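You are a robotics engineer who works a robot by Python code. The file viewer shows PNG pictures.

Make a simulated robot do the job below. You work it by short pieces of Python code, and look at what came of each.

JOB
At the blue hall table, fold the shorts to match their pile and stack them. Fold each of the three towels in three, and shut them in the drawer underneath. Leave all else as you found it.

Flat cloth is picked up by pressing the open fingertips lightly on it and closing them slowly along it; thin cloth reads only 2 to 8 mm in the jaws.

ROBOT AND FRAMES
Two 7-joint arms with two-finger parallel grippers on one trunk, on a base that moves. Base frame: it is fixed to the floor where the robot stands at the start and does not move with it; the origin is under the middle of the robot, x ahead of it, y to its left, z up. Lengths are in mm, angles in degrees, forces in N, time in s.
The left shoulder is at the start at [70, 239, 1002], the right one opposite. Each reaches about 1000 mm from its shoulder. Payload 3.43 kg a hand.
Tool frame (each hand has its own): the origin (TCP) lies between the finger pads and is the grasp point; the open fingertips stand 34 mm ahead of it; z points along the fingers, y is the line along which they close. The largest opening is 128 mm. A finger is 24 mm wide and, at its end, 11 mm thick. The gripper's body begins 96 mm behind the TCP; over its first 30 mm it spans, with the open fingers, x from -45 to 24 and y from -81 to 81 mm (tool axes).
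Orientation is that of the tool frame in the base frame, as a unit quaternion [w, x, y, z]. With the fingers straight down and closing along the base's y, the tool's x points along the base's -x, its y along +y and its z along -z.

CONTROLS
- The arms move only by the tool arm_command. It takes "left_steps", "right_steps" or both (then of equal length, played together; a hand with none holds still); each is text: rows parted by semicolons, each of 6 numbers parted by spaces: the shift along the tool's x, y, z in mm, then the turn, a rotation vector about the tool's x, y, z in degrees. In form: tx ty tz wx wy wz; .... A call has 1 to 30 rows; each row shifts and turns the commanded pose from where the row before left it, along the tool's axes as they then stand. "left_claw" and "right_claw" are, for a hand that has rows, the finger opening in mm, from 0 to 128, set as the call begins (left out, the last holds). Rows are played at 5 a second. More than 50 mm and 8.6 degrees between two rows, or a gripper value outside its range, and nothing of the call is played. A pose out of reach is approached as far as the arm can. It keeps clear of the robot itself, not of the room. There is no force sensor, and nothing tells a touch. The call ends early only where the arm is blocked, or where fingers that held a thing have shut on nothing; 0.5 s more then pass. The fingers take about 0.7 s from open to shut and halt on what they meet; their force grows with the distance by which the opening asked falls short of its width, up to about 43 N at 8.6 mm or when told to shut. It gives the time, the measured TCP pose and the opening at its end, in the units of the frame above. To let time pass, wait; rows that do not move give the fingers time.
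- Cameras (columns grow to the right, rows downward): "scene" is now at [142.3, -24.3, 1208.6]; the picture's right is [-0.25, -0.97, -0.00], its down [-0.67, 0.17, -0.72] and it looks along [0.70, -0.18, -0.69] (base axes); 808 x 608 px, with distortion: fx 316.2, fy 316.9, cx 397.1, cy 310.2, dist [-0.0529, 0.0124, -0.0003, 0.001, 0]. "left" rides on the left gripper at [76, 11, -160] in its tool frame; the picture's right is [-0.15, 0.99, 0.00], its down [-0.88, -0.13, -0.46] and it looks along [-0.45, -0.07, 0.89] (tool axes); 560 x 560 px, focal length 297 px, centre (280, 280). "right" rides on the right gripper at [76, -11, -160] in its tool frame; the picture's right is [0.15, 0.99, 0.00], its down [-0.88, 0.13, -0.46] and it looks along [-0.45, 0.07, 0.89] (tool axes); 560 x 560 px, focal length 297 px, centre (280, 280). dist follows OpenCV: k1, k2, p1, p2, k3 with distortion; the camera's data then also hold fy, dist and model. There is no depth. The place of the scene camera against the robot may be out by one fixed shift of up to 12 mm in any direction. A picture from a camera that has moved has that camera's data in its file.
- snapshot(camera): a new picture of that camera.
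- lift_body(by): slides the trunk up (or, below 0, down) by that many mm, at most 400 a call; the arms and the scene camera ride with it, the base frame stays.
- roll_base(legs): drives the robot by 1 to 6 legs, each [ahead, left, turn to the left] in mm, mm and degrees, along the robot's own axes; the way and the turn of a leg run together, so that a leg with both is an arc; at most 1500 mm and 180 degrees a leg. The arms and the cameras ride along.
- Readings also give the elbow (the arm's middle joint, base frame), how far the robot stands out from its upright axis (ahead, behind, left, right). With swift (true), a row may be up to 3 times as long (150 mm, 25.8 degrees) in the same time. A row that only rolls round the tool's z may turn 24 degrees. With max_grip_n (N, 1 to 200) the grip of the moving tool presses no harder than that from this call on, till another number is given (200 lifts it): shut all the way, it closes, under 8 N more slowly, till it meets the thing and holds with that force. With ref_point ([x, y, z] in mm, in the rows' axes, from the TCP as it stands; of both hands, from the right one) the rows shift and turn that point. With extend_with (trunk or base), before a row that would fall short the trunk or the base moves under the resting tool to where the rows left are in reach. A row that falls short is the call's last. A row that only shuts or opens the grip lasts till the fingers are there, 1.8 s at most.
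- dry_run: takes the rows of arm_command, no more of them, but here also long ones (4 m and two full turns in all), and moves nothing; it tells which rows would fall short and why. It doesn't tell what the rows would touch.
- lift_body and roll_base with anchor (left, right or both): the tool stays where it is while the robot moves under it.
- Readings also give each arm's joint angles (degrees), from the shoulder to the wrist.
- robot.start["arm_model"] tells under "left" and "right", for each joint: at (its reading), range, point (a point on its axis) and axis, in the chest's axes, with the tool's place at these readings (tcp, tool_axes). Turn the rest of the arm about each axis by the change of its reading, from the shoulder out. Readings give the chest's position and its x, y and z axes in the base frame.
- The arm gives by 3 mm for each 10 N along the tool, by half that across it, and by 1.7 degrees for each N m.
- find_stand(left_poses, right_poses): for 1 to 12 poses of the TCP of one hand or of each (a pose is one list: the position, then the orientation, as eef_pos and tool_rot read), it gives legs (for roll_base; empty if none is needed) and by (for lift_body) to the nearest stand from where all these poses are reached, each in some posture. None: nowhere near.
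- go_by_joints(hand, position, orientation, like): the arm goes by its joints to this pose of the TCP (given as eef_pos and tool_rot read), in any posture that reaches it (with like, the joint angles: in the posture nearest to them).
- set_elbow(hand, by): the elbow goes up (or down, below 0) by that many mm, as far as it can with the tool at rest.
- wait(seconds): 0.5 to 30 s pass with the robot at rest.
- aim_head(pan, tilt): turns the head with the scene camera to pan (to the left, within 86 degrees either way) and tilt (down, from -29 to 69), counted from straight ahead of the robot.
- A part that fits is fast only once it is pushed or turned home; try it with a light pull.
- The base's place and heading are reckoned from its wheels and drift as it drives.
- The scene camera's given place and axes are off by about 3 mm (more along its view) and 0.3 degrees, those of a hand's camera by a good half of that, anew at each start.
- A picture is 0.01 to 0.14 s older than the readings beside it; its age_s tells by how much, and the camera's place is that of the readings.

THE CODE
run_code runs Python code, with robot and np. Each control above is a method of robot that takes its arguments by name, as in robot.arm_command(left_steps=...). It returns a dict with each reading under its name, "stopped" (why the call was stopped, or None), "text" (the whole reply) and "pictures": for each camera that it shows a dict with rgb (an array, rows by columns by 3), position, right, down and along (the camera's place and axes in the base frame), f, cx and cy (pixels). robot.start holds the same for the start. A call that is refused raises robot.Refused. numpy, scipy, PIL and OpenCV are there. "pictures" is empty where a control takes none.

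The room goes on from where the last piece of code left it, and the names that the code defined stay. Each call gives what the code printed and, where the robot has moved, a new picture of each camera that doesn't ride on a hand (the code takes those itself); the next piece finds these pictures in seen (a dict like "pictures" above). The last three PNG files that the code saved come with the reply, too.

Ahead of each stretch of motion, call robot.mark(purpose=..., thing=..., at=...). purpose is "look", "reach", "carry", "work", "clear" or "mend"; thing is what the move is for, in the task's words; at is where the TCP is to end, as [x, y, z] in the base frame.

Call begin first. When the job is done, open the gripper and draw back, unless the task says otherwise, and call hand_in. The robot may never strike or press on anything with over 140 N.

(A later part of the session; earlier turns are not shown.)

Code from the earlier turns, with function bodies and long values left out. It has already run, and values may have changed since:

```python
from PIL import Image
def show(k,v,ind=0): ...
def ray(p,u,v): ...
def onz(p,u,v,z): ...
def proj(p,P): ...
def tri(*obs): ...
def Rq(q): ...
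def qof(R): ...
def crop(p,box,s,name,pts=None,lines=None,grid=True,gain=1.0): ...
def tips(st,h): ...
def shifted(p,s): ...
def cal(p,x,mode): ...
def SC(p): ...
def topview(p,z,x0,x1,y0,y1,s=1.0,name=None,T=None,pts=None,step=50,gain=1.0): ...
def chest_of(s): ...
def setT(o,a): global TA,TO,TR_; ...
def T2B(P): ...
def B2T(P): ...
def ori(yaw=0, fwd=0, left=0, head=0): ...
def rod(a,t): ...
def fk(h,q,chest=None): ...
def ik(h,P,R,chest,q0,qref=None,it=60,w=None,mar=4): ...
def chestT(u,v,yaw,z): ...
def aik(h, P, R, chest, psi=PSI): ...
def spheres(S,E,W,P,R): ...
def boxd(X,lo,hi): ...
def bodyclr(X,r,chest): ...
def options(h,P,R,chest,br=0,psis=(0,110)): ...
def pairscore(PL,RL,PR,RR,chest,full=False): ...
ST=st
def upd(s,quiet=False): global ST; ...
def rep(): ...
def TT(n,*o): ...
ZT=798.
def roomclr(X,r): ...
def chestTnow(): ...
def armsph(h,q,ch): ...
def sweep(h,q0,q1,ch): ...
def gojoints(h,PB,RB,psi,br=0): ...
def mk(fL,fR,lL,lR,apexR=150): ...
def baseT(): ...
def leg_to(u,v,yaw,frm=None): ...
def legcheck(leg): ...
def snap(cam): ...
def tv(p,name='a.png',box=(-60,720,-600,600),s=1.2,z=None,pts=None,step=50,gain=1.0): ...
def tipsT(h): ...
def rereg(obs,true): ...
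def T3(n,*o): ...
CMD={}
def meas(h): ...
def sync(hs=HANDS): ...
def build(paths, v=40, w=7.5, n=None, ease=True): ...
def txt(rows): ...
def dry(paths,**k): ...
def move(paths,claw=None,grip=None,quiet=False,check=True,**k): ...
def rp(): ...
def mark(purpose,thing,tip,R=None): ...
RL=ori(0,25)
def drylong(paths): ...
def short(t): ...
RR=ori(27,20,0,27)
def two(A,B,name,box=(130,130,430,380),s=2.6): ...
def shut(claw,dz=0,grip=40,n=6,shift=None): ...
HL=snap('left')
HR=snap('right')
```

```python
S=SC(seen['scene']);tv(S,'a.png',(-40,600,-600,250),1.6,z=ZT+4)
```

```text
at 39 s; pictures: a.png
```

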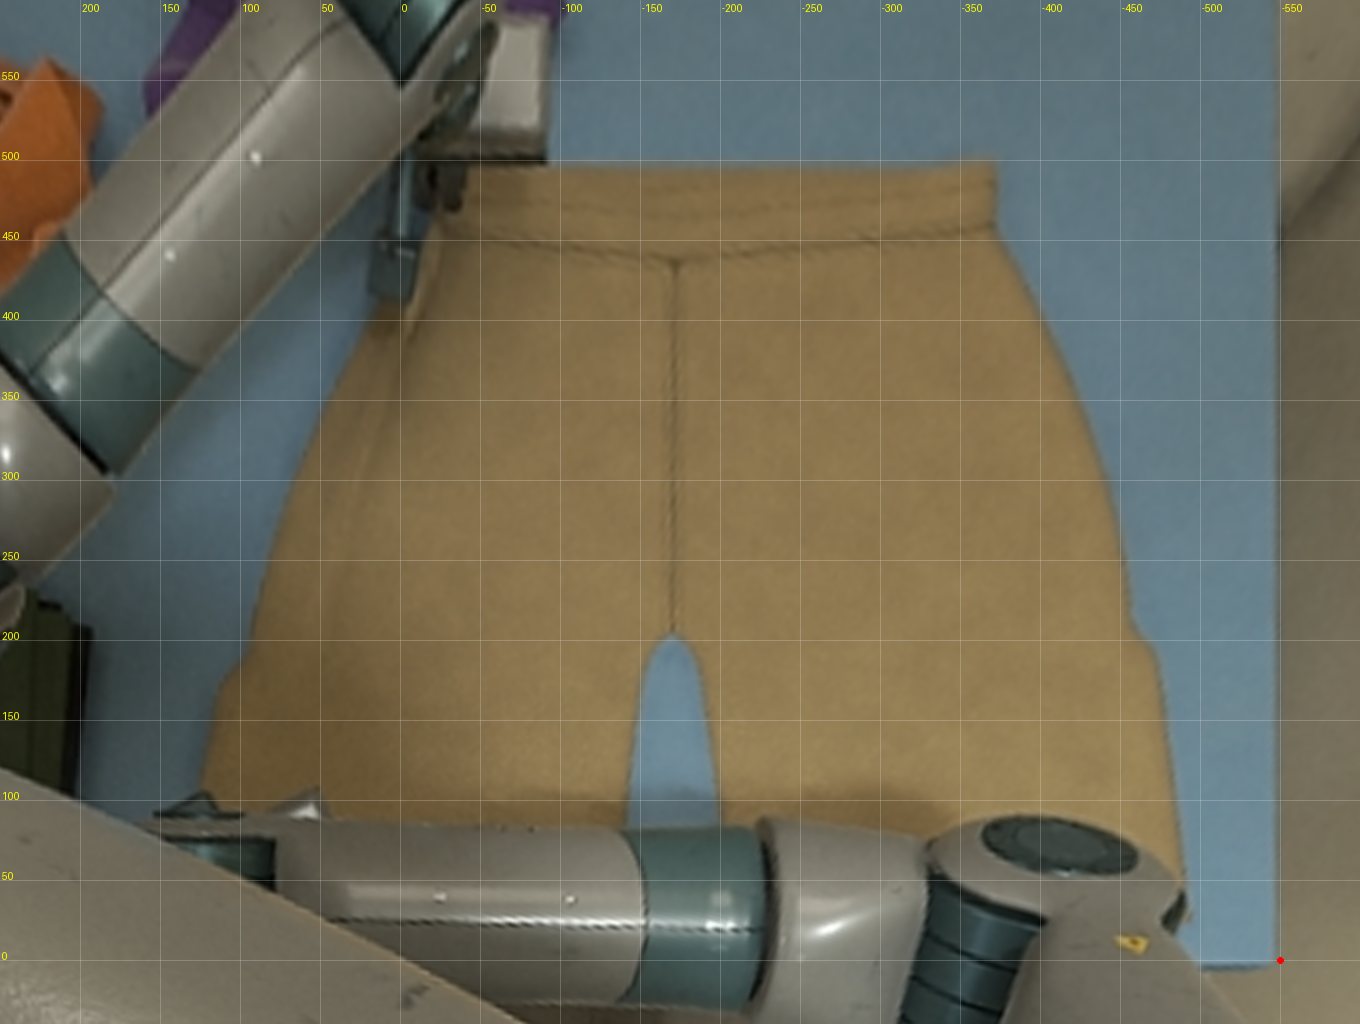

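```python
def simq(h,q,poses,ch):
    Q=[]
    for p,R in poses:
        q,e,pts=ik(h,np.array(p)-R.apply([0,0,34]),R,ch,q,None,it=15,mar=3);Q.append((q.copy(),e))
    return Q
def predict(paths,every=3,**k):
    o=build(paths,**k);ch=chestTnow()
    for h in o:
        Q=simq(h,ST[h+'_joint angles'],o[h][1],ch);print(h,len(Q),'rows')
        for i,(q,e) in enumerate(Q):
            if i%every==every-1 or i==len(Q)-1:
                X,r=armsph(h,q,ch);print('   ',i,o[h][1][i][0].round(),'q',q.round(),'e',round(e),'elb',X[3].round(),'clr',round(roomclr(X,r)),round(bodyclr(X,r,ch)))
    n=len(o[h][0])
    if n<=30: print(short(robot.dry_run(**{h+'_steps':txt(o[h][0]) for h in o})['text']))
    else: print(short(drylong({h:o[h][1][1::2]+o[h][1][-1:] for h in o})))
# check of the prediction on the last reach (left arm)
save=dict(CMD);CMD['left']=(np.array([304.6,-117.7,958.9]),ori(-30,25,0,-30));o=build({'left':[([400,-55,925],RL),([455,-22,835],RL),([477,-22,806],RL)]});CMD.update(save)
print(simq('left',[16.6,23.4,-28.4,127.4,16.9,-107.4,38],o['left'][1],chestTnow())[-1])
vc=-171;pl=[];pr=[]
for th in(25,50,70,90,110,130,150,168):
    f=th/180;c,s=np.cos(np.radians(th)),np.sin(np.radians(th));k=1-0.07*min(1,th/60)
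    pl.append(([477-6*s,vc+146*k*c,806+140*k*s+8*f],ori(0,25+15*f,14*f)))
    yw=27-50*f
    pr.append(([57+6*s,vc+270*(k+0.02*f)*c,806+250*k*s+5*f],ori(yw,20+14*s-8*f,36*min(1,f*1.5),yw)))
FOLD={'left':pl,'right':pr};predict(FOLD,v=36)
```

```text
(array([ 17. ,  22.8, -19. ,  89.3,   8.4, -81.4,  47.3]), np.float64(0.0015414476949309774))
left 22 rows
    2 [475. -37. 853.] q [ 19.  22. -19.  95.   6. -89.  48.] e 0 elb [ 131.  203. 1032.] clr 129 152
    5 [473. -70. 899.] q [ 23.  19. -22.  98.   2. -96.  49.] e 0 elb [ 147.  172. 1039.] clr 136 144
    8 [ 471. -119.  929.] q [  28.   15.  -26.   96.   -3. -101.   50.] e 0 elb [ 160.  125. 1048.] clr 145 131
    11 [ 471. -173.  940.] q [  33.    9.  -30.   90.   -7. -101.   53.] e 0 elb [ 166.   74. 1060.] clr 157 119
    14 [ 472. -227.  930.] q [ 37.   4. -34.  79. -12. -98.  56.] e 0 elb [ 164.   25. 1074.] clr 171 108
    17 [ 473. -273.  898.] q [ 40.  -2. -37.  65. -16. -91.  61.] e 0 elb [ 156.  -21. 1090.] clr 187 100
    20 [ 475. -301.  850.] q [ 43.  -7. -39.  46. -20. -81.  68.] e 0 elb [ 146.  -65. 1111.] clr 169 98
    21 [ 476. -304.  841.] q [ 44.  -8. -40.  43. -20. -79.  69.] e 0 elb [ 144.  -72. 1115.] clr 158 98
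right 22 rows
    2 [ 59.  77. 888.] q [  40.   -7. -104.  114.   22.  -90.   67.] e 0 elb [ -46. -321. 1077.] clr 179 -22
    5 [ 61.  16. 970.] q [ 44.   2. -96. 130.  24. -93.  72.] e 0 elb [ -54. -392. 1092.] clr 194 4
    8 [  63.  -73. 1023.] q [ 47.  16. -87. 141.  31. -87.  73.] e 7 elb [ -96. -491. 1118.] clr 139 48
    11 [  63. -175. 1041.] q [ 47.  36. -78. 141.  44. -68.  64.] e 22 elb [-198. -595. 1162.] clr 35 111
    14 [  62. -276. 1022.] q [ 44.  54. -74. 138.  54. -50.  55.] e 0 elb [-309. -646. 1213.] clr -16 152
    17 [  61. -363.  964.] q [ 44.  61. -77. 125.  69. -38.  39.] e 0 elb [-353. -657. 1240.] clr -27 219
    20 [  59. -416.  876.] q [ 41.  59. -80. 110.  80. -34.  27.] e 0 elb [-349. -649. 1222.] clr -19 260
    21 [  58. -422.  859.] q [ 41.  58. -80. 107.  81. -33.  26.] e 0 elb [-346. -647. 1216.] clr -17 263
right hand would fall short: row 10, 11, 12 (row 10: joint 4 at its end (1 is at the shoulder); short by 9.0 mm and 1.0 degrees; another posture of the arm reaches the last pose
at 39 s; pictures: scene
```

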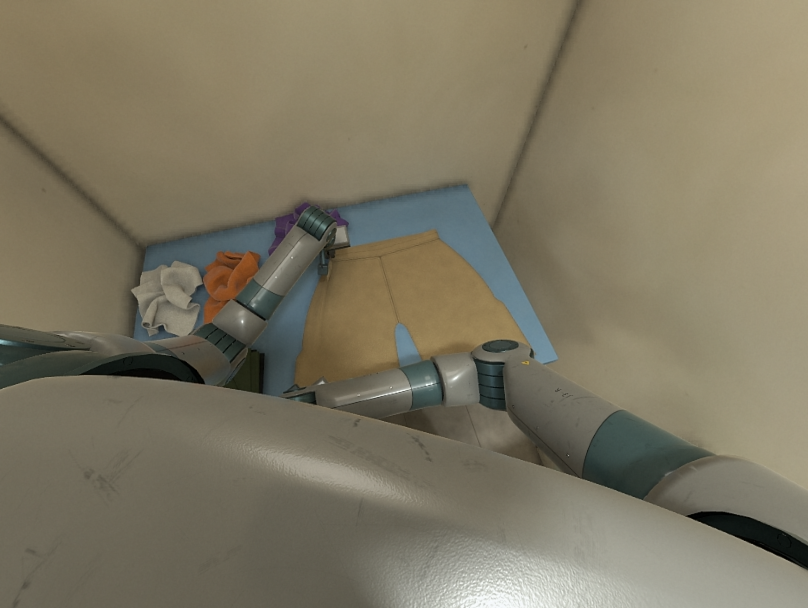

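```python
pl=[];pr=[];THS=(25,50,70,90,110,130,150,168)
for th in THS:
    f=th/180;c,s=np.cos(np.radians(th)),np.sin(np.radians(th));k=1-0.07*min(1,th/60)
    pl.append(([477-6*s,vc+146*k*c,806+140*k*s+8*f],ori(0,25+15*f,14*f)))
    yw=27-50*f
    pr.append(([57+6*s,vc+270*(k+0.02*f)*c,806+250*k*s+5*f],ori(yw,20-14*min(1,f*2),38*min(1,f*1.8),yw)))
predict({'left':pl[:3],'right':pr[:3]},v=36)
ch=chestTnow();p,R=pr[2];a=aik('right',np.array(p)-R.apply([0,0,34]),R,ch)
save=dict(CMD);CMD['right']=(np.array(p),R);CMD['left']=(np.array(pl[2][0]),pl[2][1]);o=build({'left':pl[3:],'right':pr[3:]},v=36);CMD.update(save)
for i in range(12,27,2):
    Q=simq('right',a['Q'][0,i],o['right'][1],ch);XX=[armsph('right',q,ch) for q,e in Q]
    print(a['psi'][i].round(),a['Q'][0,i].round(),a['E'][i].round(),'body',round(bodyclr(*armsph('right',a['Q'][0,i],ch),ch)),'-> maxerr',round(max(e for q,e in Q)),'min clr',round(min(roomclr(*x) for x in XX)),'end elb',XX[-1][0][3].round(),Q[-1][0].round())
```

```text
left 10 rows
    2 [475. -36. 852.] q [ 19.  22. -19.  95.   6. -89.  48.] e 0 elb [ 131.  204. 1032.] clr 129 152
    5 [473. -69. 898.] q [ 23.  19. -22.  98.   2. -96.  49.] e 0 elb [ 146.  173. 1039.] clr 136 144
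    8 [ 472. -116.  928.] q [  28.   15.  -26.   96.   -2. -101.   50.] e 0 elb [ 159.  128. 1048.] clr 145 132
    9 [ 471. -125.  931.] q [  29.   14.  -27.   95.   -3. -101.   51.] e 0 elb [ 161.  119. 1049.] clr 146 130
right 10 rows
    2 [ 59.  77. 887.] q [  41.   -8. -101.  110.   31.  -90.   65.] e 0 elb [ -38. -315. 1084.] clr 184 -6
    5 [ 61.  19. 968.] q [ 45.  -0. -88. 123.  44. -94.  67.] e 0 elb [ -39. -381. 1101.] clr 201 41
    8 [  62.  -68. 1021.] q [ 47.  13. -75. 130.  59. -91.  65.] e 0 elb [ -77. -473. 1120.] clr 157 99
    9 [  63.  -84. 1026.] q [ 47.  15. -73. 131.  62. -90.  64.] e 0 elb [ -88. -490. 1123.] clr 140 109
every row is in reach
20.0 [  18.   -4.  -42.  131.   43. -124.   37.] [-162. -293. 1005.] body 9 -> maxerr 0 min clr 72 end elb [-352. -498. 1047.] [  9.  32. -18. 101.  70. -85.  12.]
30.0 [  23.    2.  -48.  131.   50. -117.   45.] [-149. -346. 1018.] body 49 -> maxerr 0 min clr 68 end elb [-351. -493. 1043.] [  9.  32. -16. 101.  69. -86.  11.]
40.0 [  30.    7.  -55.  131.   54. -110.   52.] [-134. -395. 1040.] body 88 -> maxerr 0 min clr 78 end elb [-355. -508. 1054.] [ 10.  34. -20. 101.  71. -83.  13.]
50.0 [  36.   11.  -62.  131.   58. -102.   57.] [-116. -439. 1070.] body 110 -> maxerr 0 min clr 56 end elb [-360. -555. 1093.] [ 15.  42. -33. 101.  78. -72.  16.]
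60.0 [ 44.  14. -69. 131.  61. -93.  62.] [ -96. -477. 1107.] body 110 -> maxerr 0 min clr 18 end elb [-354. -594. 1134.] [ 23.  49. -47. 101.  84. -62.  17.]
70.0 [ 52.  17. -78. 131.  63. -85.  67.] [ -75. -507. 1149.] body 110 -> maxerr 0 min clr -9 end elb [-340. -623. 1173.] [ 32.  53. -62. 101.  89. -53.  18.]
80.0 [ 60.  18. -86. 131.  64. -76.  71.] [ -53. -528. 1197.] body 110 -> maxerr 0 min clr -27 end elb [-323. -643. 1206.] [ 42.  55. -77. 101.  94. -45.  18.]
90.0 [ 69.  18. -95. 131.  65. -67.  76.] [ -32. -540. 1247.] body 110 -> maxerr 0 min clr -39 end elb [-304. -656. 1236.] [ 51.  56. -90. 101.  99. -38.  17.]
at 39 s; pictures: scene
```

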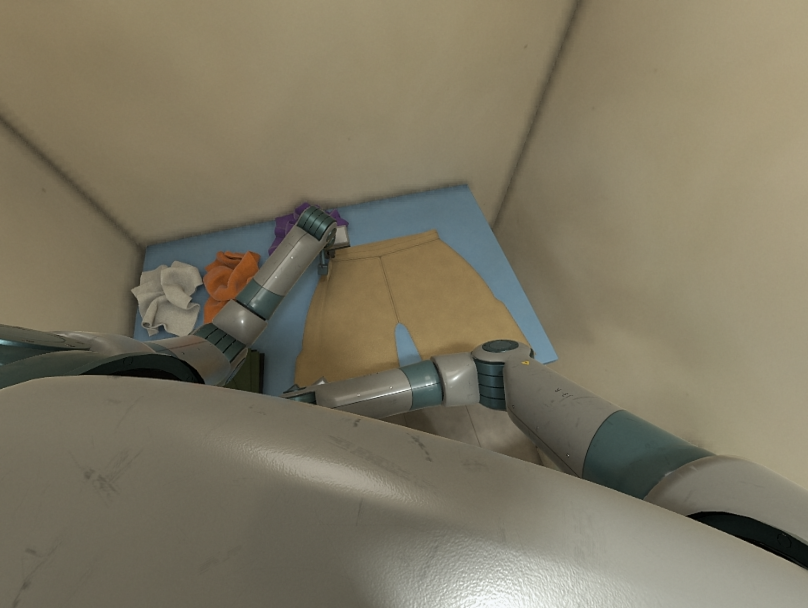

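```python
mark('work','the shorts: fold the left half over the right',pr[-1][0],pr[-1][1])
ok=move({'left':pl[:3],'right':pr[:3]},v=34)
if ok:
    upd(robot.set_elbow(hand='right',by=float(1050-ST['right_elbow'][2])),True);rp()
HL=snap('left');HR=snap('right');two(HL,HR,'a.png',(0,0,560,420),1.4)
```

```text
t 42.3 None chest [-257.3  -23.1 1401.6]
   left tip [ 471.2 -124.9  931.3] err [-0.1 -0.3 -0.2] 0.2 gap 5.3 elb [ 159.  121. 1048.] clr 144 q [  28.   15.  -27.   97.   -3. -102.   50.]
   right tip [  63.5  -85.5 1026.4] err [ 0.9 -1.1 -0.1] 0.2 gap 4.1 elb [ -85. -490. 1123.] clr 140 q [ 47.  15. -73. 131.  62. -90.  65.]
t 43.5 None chest [-257.5  -22.5 1402.9]
   left tip [ 471.3 -124.4  931.3] err [-0.1  0.2 -0.2] 0.2 gap 5.3 elb [ 159.  122. 1049.] clr 146 q [  28.   15.  -27.   97.   -3. -101.   51.]
   right tip [  63.6  -85.1 1026.4] err [ 0.9 -0.7 -0. ] 0.1 gap 4.1 elb [-126. -412. 1050.] clr 134 q [  32.    8.  -58.  131.   56. -107.   55.]
at 44 s; pictures: scene, a.png
```

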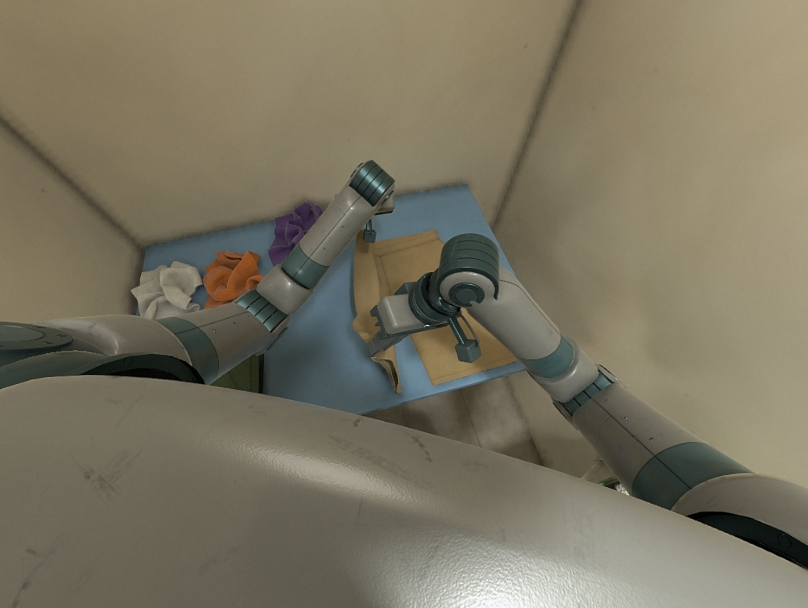

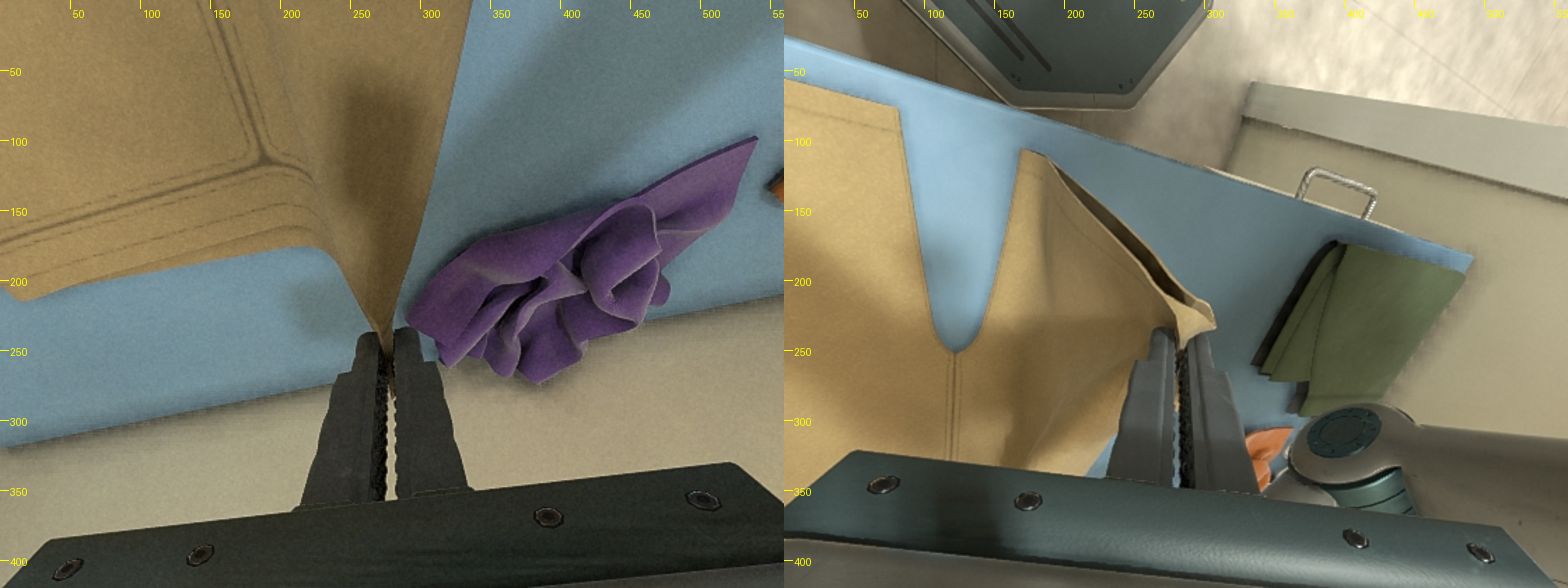

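```python
pl2=[];pr2=[]
for th in THS[3:]:
    f=th/180;c,s=np.cos(np.radians(th)),np.sin(np.radians(th))
    pl2.append(([477-6*s,vc+146*0.94*c,806+140*0.96*s+2*f],ori(0,25+15*f,14*f)))
    yw=27-50*f
    pr2.append(([57+6*s,vc+270*0.96*c,806+255*0.97*s*(1 if th<160 else 0.8)],ori(yw,6,38,yw)))
predict({'left':pl2,'right':pr2},v=34,every=5)
ok=move({'left':pl2,'right':pr2},v=34)
HL=snap('left');HR=snap('right');two(HL,HR,'a.png',(0,0,560,420),1.4)
tv(snap('scene'),'b.png',(-40,600,-600,250),1.6,z=ZT+6)
```

```text
left 15 rows
    4 [ 471. -199.  938.] q [  34.    7.  -32.   86.  -10. -100.   54.] e 0 elb [ 167.   51. 1066.] clr 163 113
    9 [ 473. -272.  899.] q [ 39.  -2. -37.  66. -16. -91.  61.] e 0 elb [ 157.  -20. 1089.] clr 186 100
    14 [ 476. -305.  836.] q [ 44.  -9. -40.  41. -20. -78.  70.] e 0 elb [ 145.  -75. 1116.] clr 153 98
right 15 rows
    4 [  63. -223. 1047.] q [  28.   25.  -36.  128.   76. -100.   44.] e 0 elb [-218. -510. 1067.] clr 100 172
    9 [  61. -362.  974.] q [ 19.  37. -26. 116.  78. -91.  27.] e 0 elb [-318. -547. 1082.] clr 83 220
    14 [  58. -425.  847.] q [ 11.  36. -24.  99.  73. -79.  12.] e 0 elb [-357. -522. 1063.] clr 75 216
every row is in reach
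t 47.3 None chest [-258.5  -25.6 1402. ]
   left tip [ 474.7 -307.5  835.6] err [-1.  -2.2 -0.2] 0.4 gap 5.3 elb [ 141.  -70. 1110.] clr 156 q [ 43.  -8. -39.  44. -21. -79.  69.]
   right tip [  58.  -426.4  846.6] err [-0.2 -1.9 -0.6] 0.3 gap 4.1 elb [-361. -558. 1092.] clr 70 q [ 15.  42. -34. 100.  78. -70.  14.]
at 48 s; pictures: scene, a.png, b.png
```

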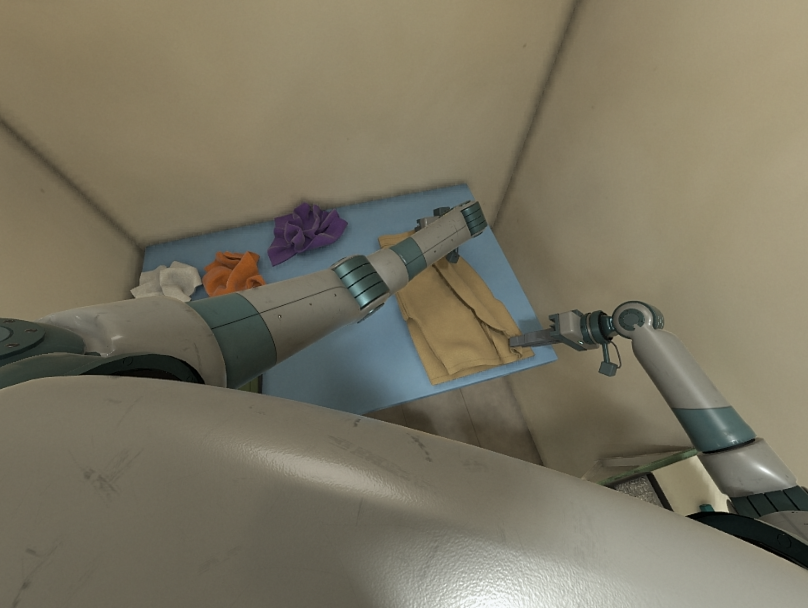

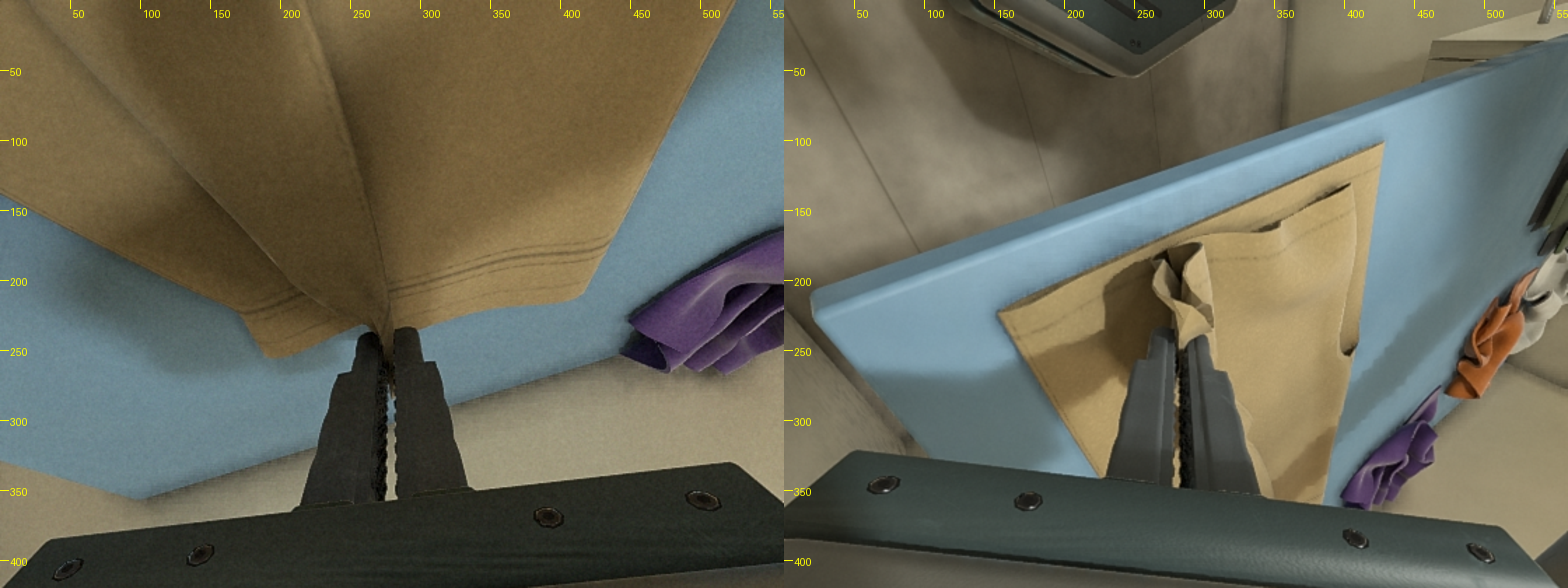

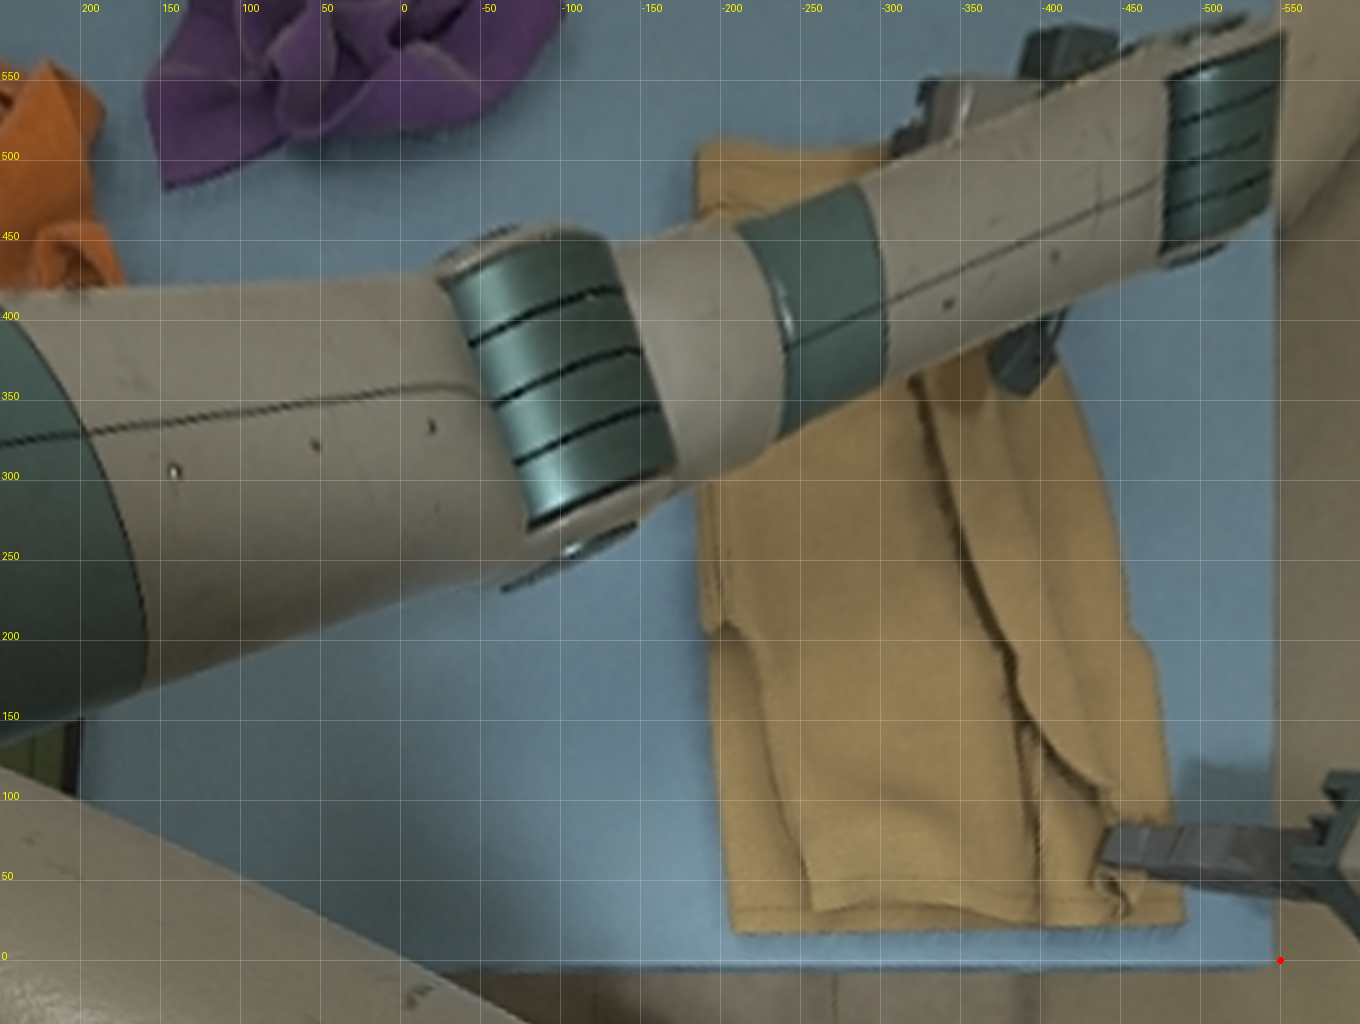

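```python
S=snap('scene');crop(S,(360,200,560,400),6,'a.png',gain=1.3)
tv(HL,'b.png',(250,560,-480,-120),3,z=ZT+8,step=20,gain=1.3)
tv(HR,'c.png',(-20,420,-540,-140),2.6,z=ZT+8,step=20)
```

```text
at 48 s; pictures: a.png, b.png, c.png
```

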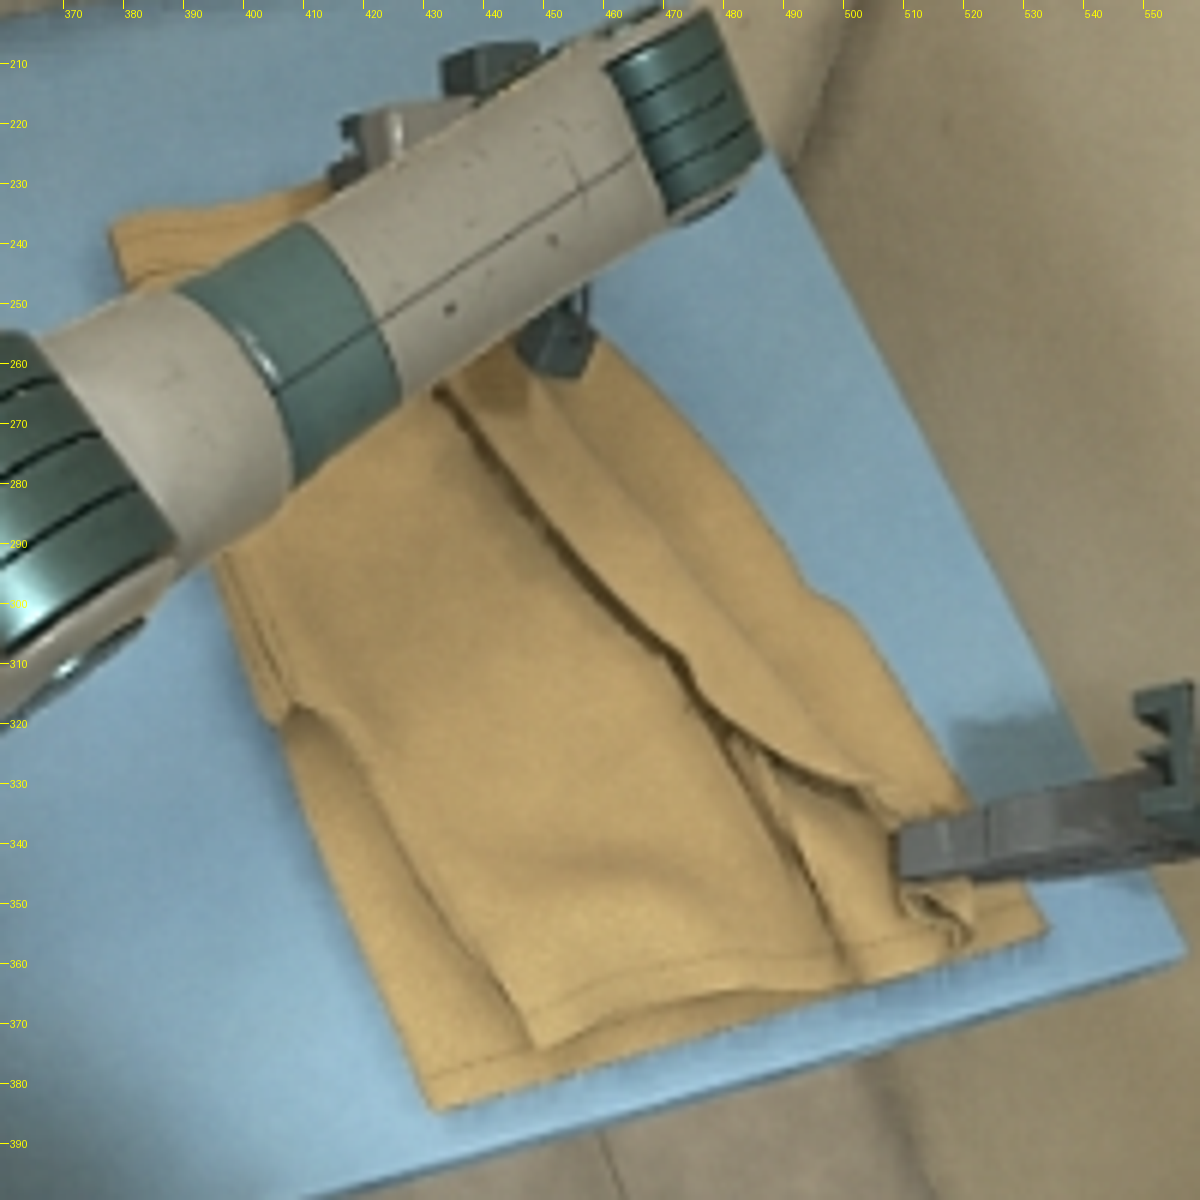

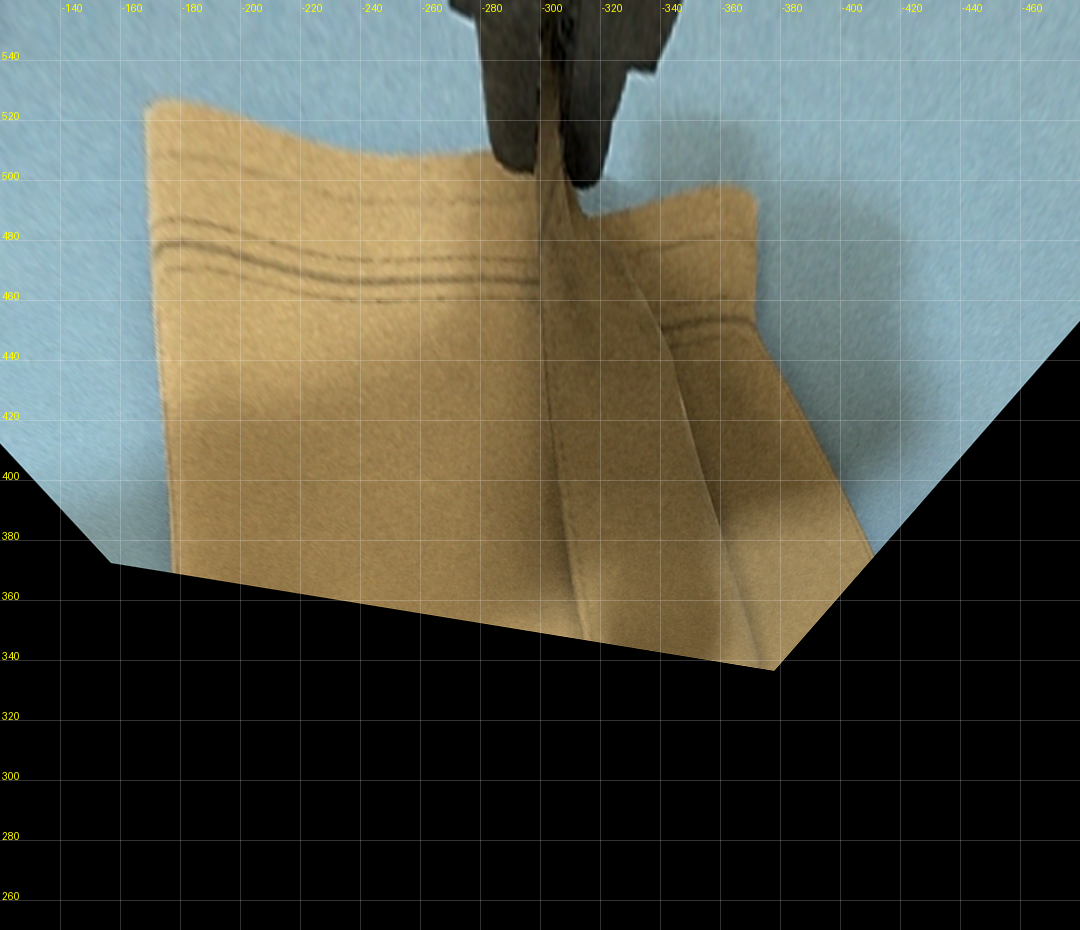

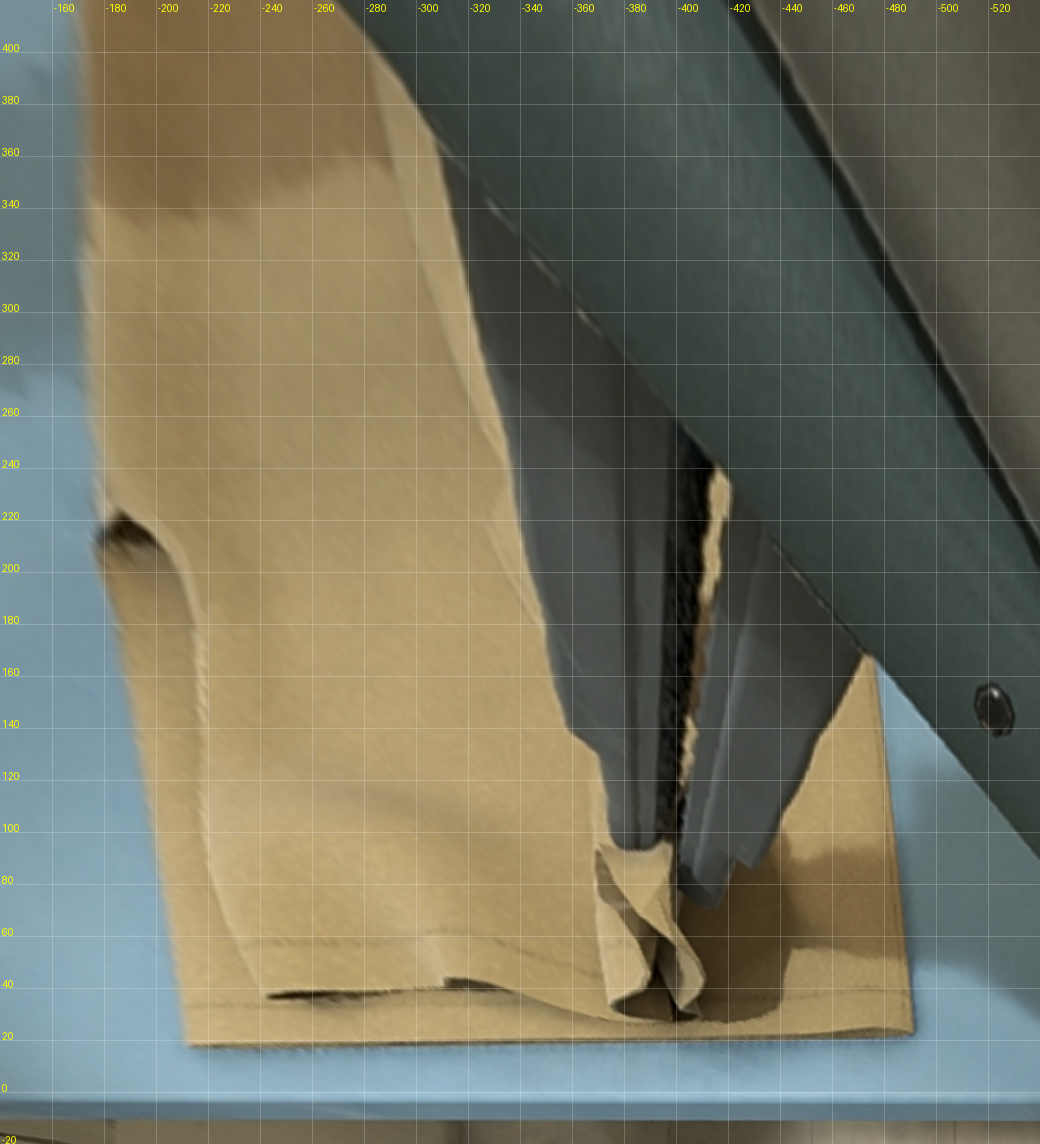

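```python
def avg(cam,n=4):
    ps=[snap(cam) for i in range(n)];p=dict(ps[-1]);p['rgb']=np.mean([q['rgb'] for q in ps],0).round().astype(np.uint8);return p
HL=avg('left');HR=avg('right')
crop(HL,(20,0,340,290),4,'a.png',gain=1.5);crop(HR,(220,140,420,380),5,'b.png')
print(B2T(HL['position']),B2T(HR['position']),B2T(S['position']))
```

```text
[ 294.4 -330.1  937.2] [ -73.1 -514.3  983.2] [-157.8  -71.5 1576. ]
at 48 s; pictures: a.png, b.png
```

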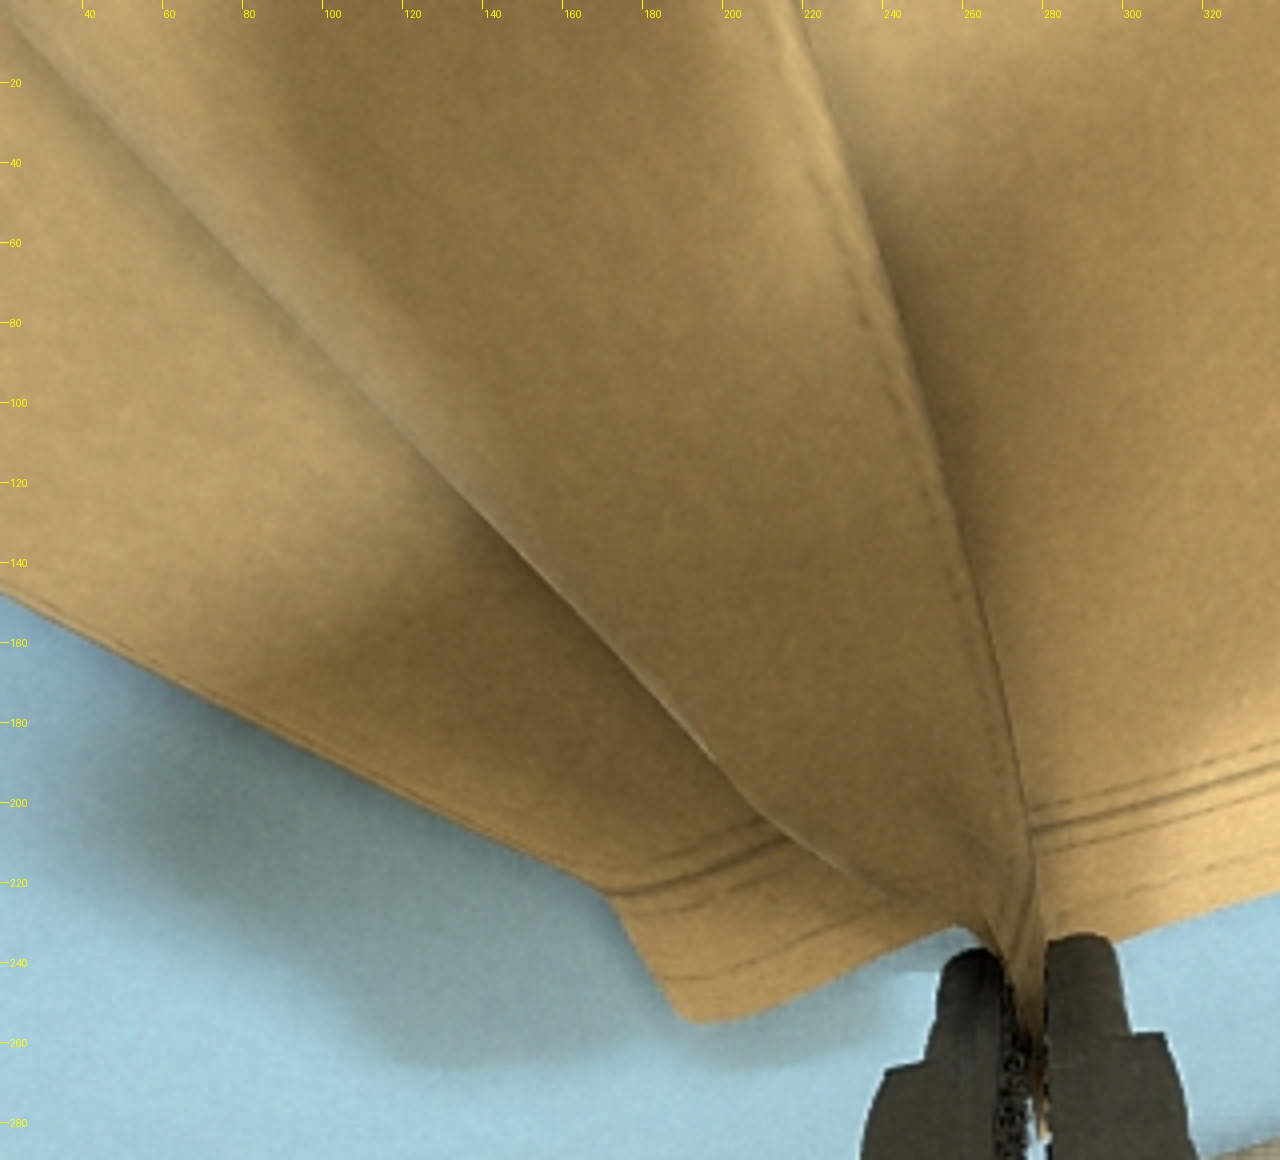

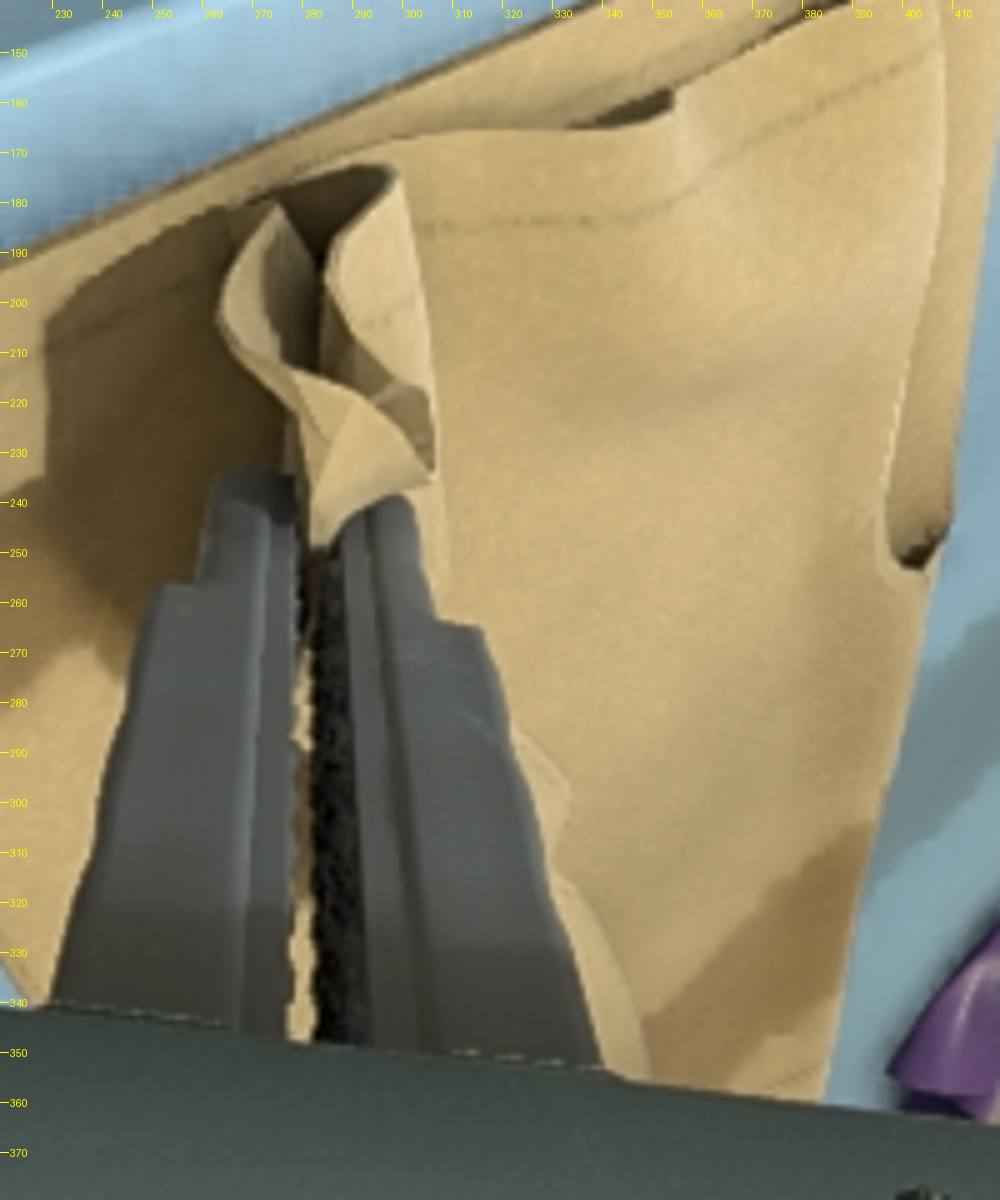

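```python
up={'left':[([474,-285,880],ori(0,38,12)),([472,-250,912],ori(0,35,10)),([472,-225,922],ori(0,34,8))],
    'right':[([62,-368,965],ori(-14,6,38,-14)),([68,-280,1035],ori(-8,6,38,-8)),([72,-205,1056],ori(-3,6,38,-3))]}
predict(up,v=34,every=4)
mark('mend','the shorts: lay the top leg anew',up['right'][-1][0],up['right'][-1][1])
ok=move(up,v=34)
HL=snap('left');HR=snap('right');two(HL,HR,'a.png',(0,0,560,420),1.4)
S=snap('scene');crop(S,(340,200,560,410),5,'b.png',gain=1.3)
```

```text
left 11 rows
    3 [ 474. -289.  874.] q [ 41.  -4. -38.  57. -19. -87.  64.] e 0 elb [ 149.  -43. 1095.] clr 192 96
    7 [ 472. -251.  912.] q [ 38.   1. -35.  73. -14. -95.  58.] e 0 elb [ 159.   -0. 1079.] clr 176 102
    10 [ 472. -225.  922.] q [ 35.   4. -33.  80. -11. -97.  55.] e 0 elb [ 161.   28. 1069.] clr 166 106
right 11 rows
    3 [  61. -378.  951.] q [ 21.  44. -34. 114.  79. -79.  28.] e 0 elb [-337. -580. 1110.] clr 50 247
    7 [  68. -282. 1034.] q [ 30.  36. -39. 126.  79. -88.  44.] e 0 elb [-262. -570. 1105.] clr 60 207
    10 [  72. -205. 1056.] q [ 34.  27. -45. 129.  76. -92.  51.] e 0 elb [-199. -538. 1092.] clr 92 176
every row is in reach
t 51.1 None chest [-257.6  -24.4 1403. ]
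   left tip [ 472.2 -224.8  921.9] err [ 0.2  0.2 -0.1] 0.3 gap 5.3 elb [ 161.   33. 1070.] clr 167 q [ 36.   5. -34.  81. -11. -98.  56.]
   right tip [  72.2 -205.6 1055.7] err [ 0.2 -0.6 -0.3] 0.3 gap 3.9 elb [-201. -537. 1093.] clr 93 q [ 34.  28. -45. 130.  76. -92.  51.]
at 52 s; pictures: scene, a.png, b.png
```

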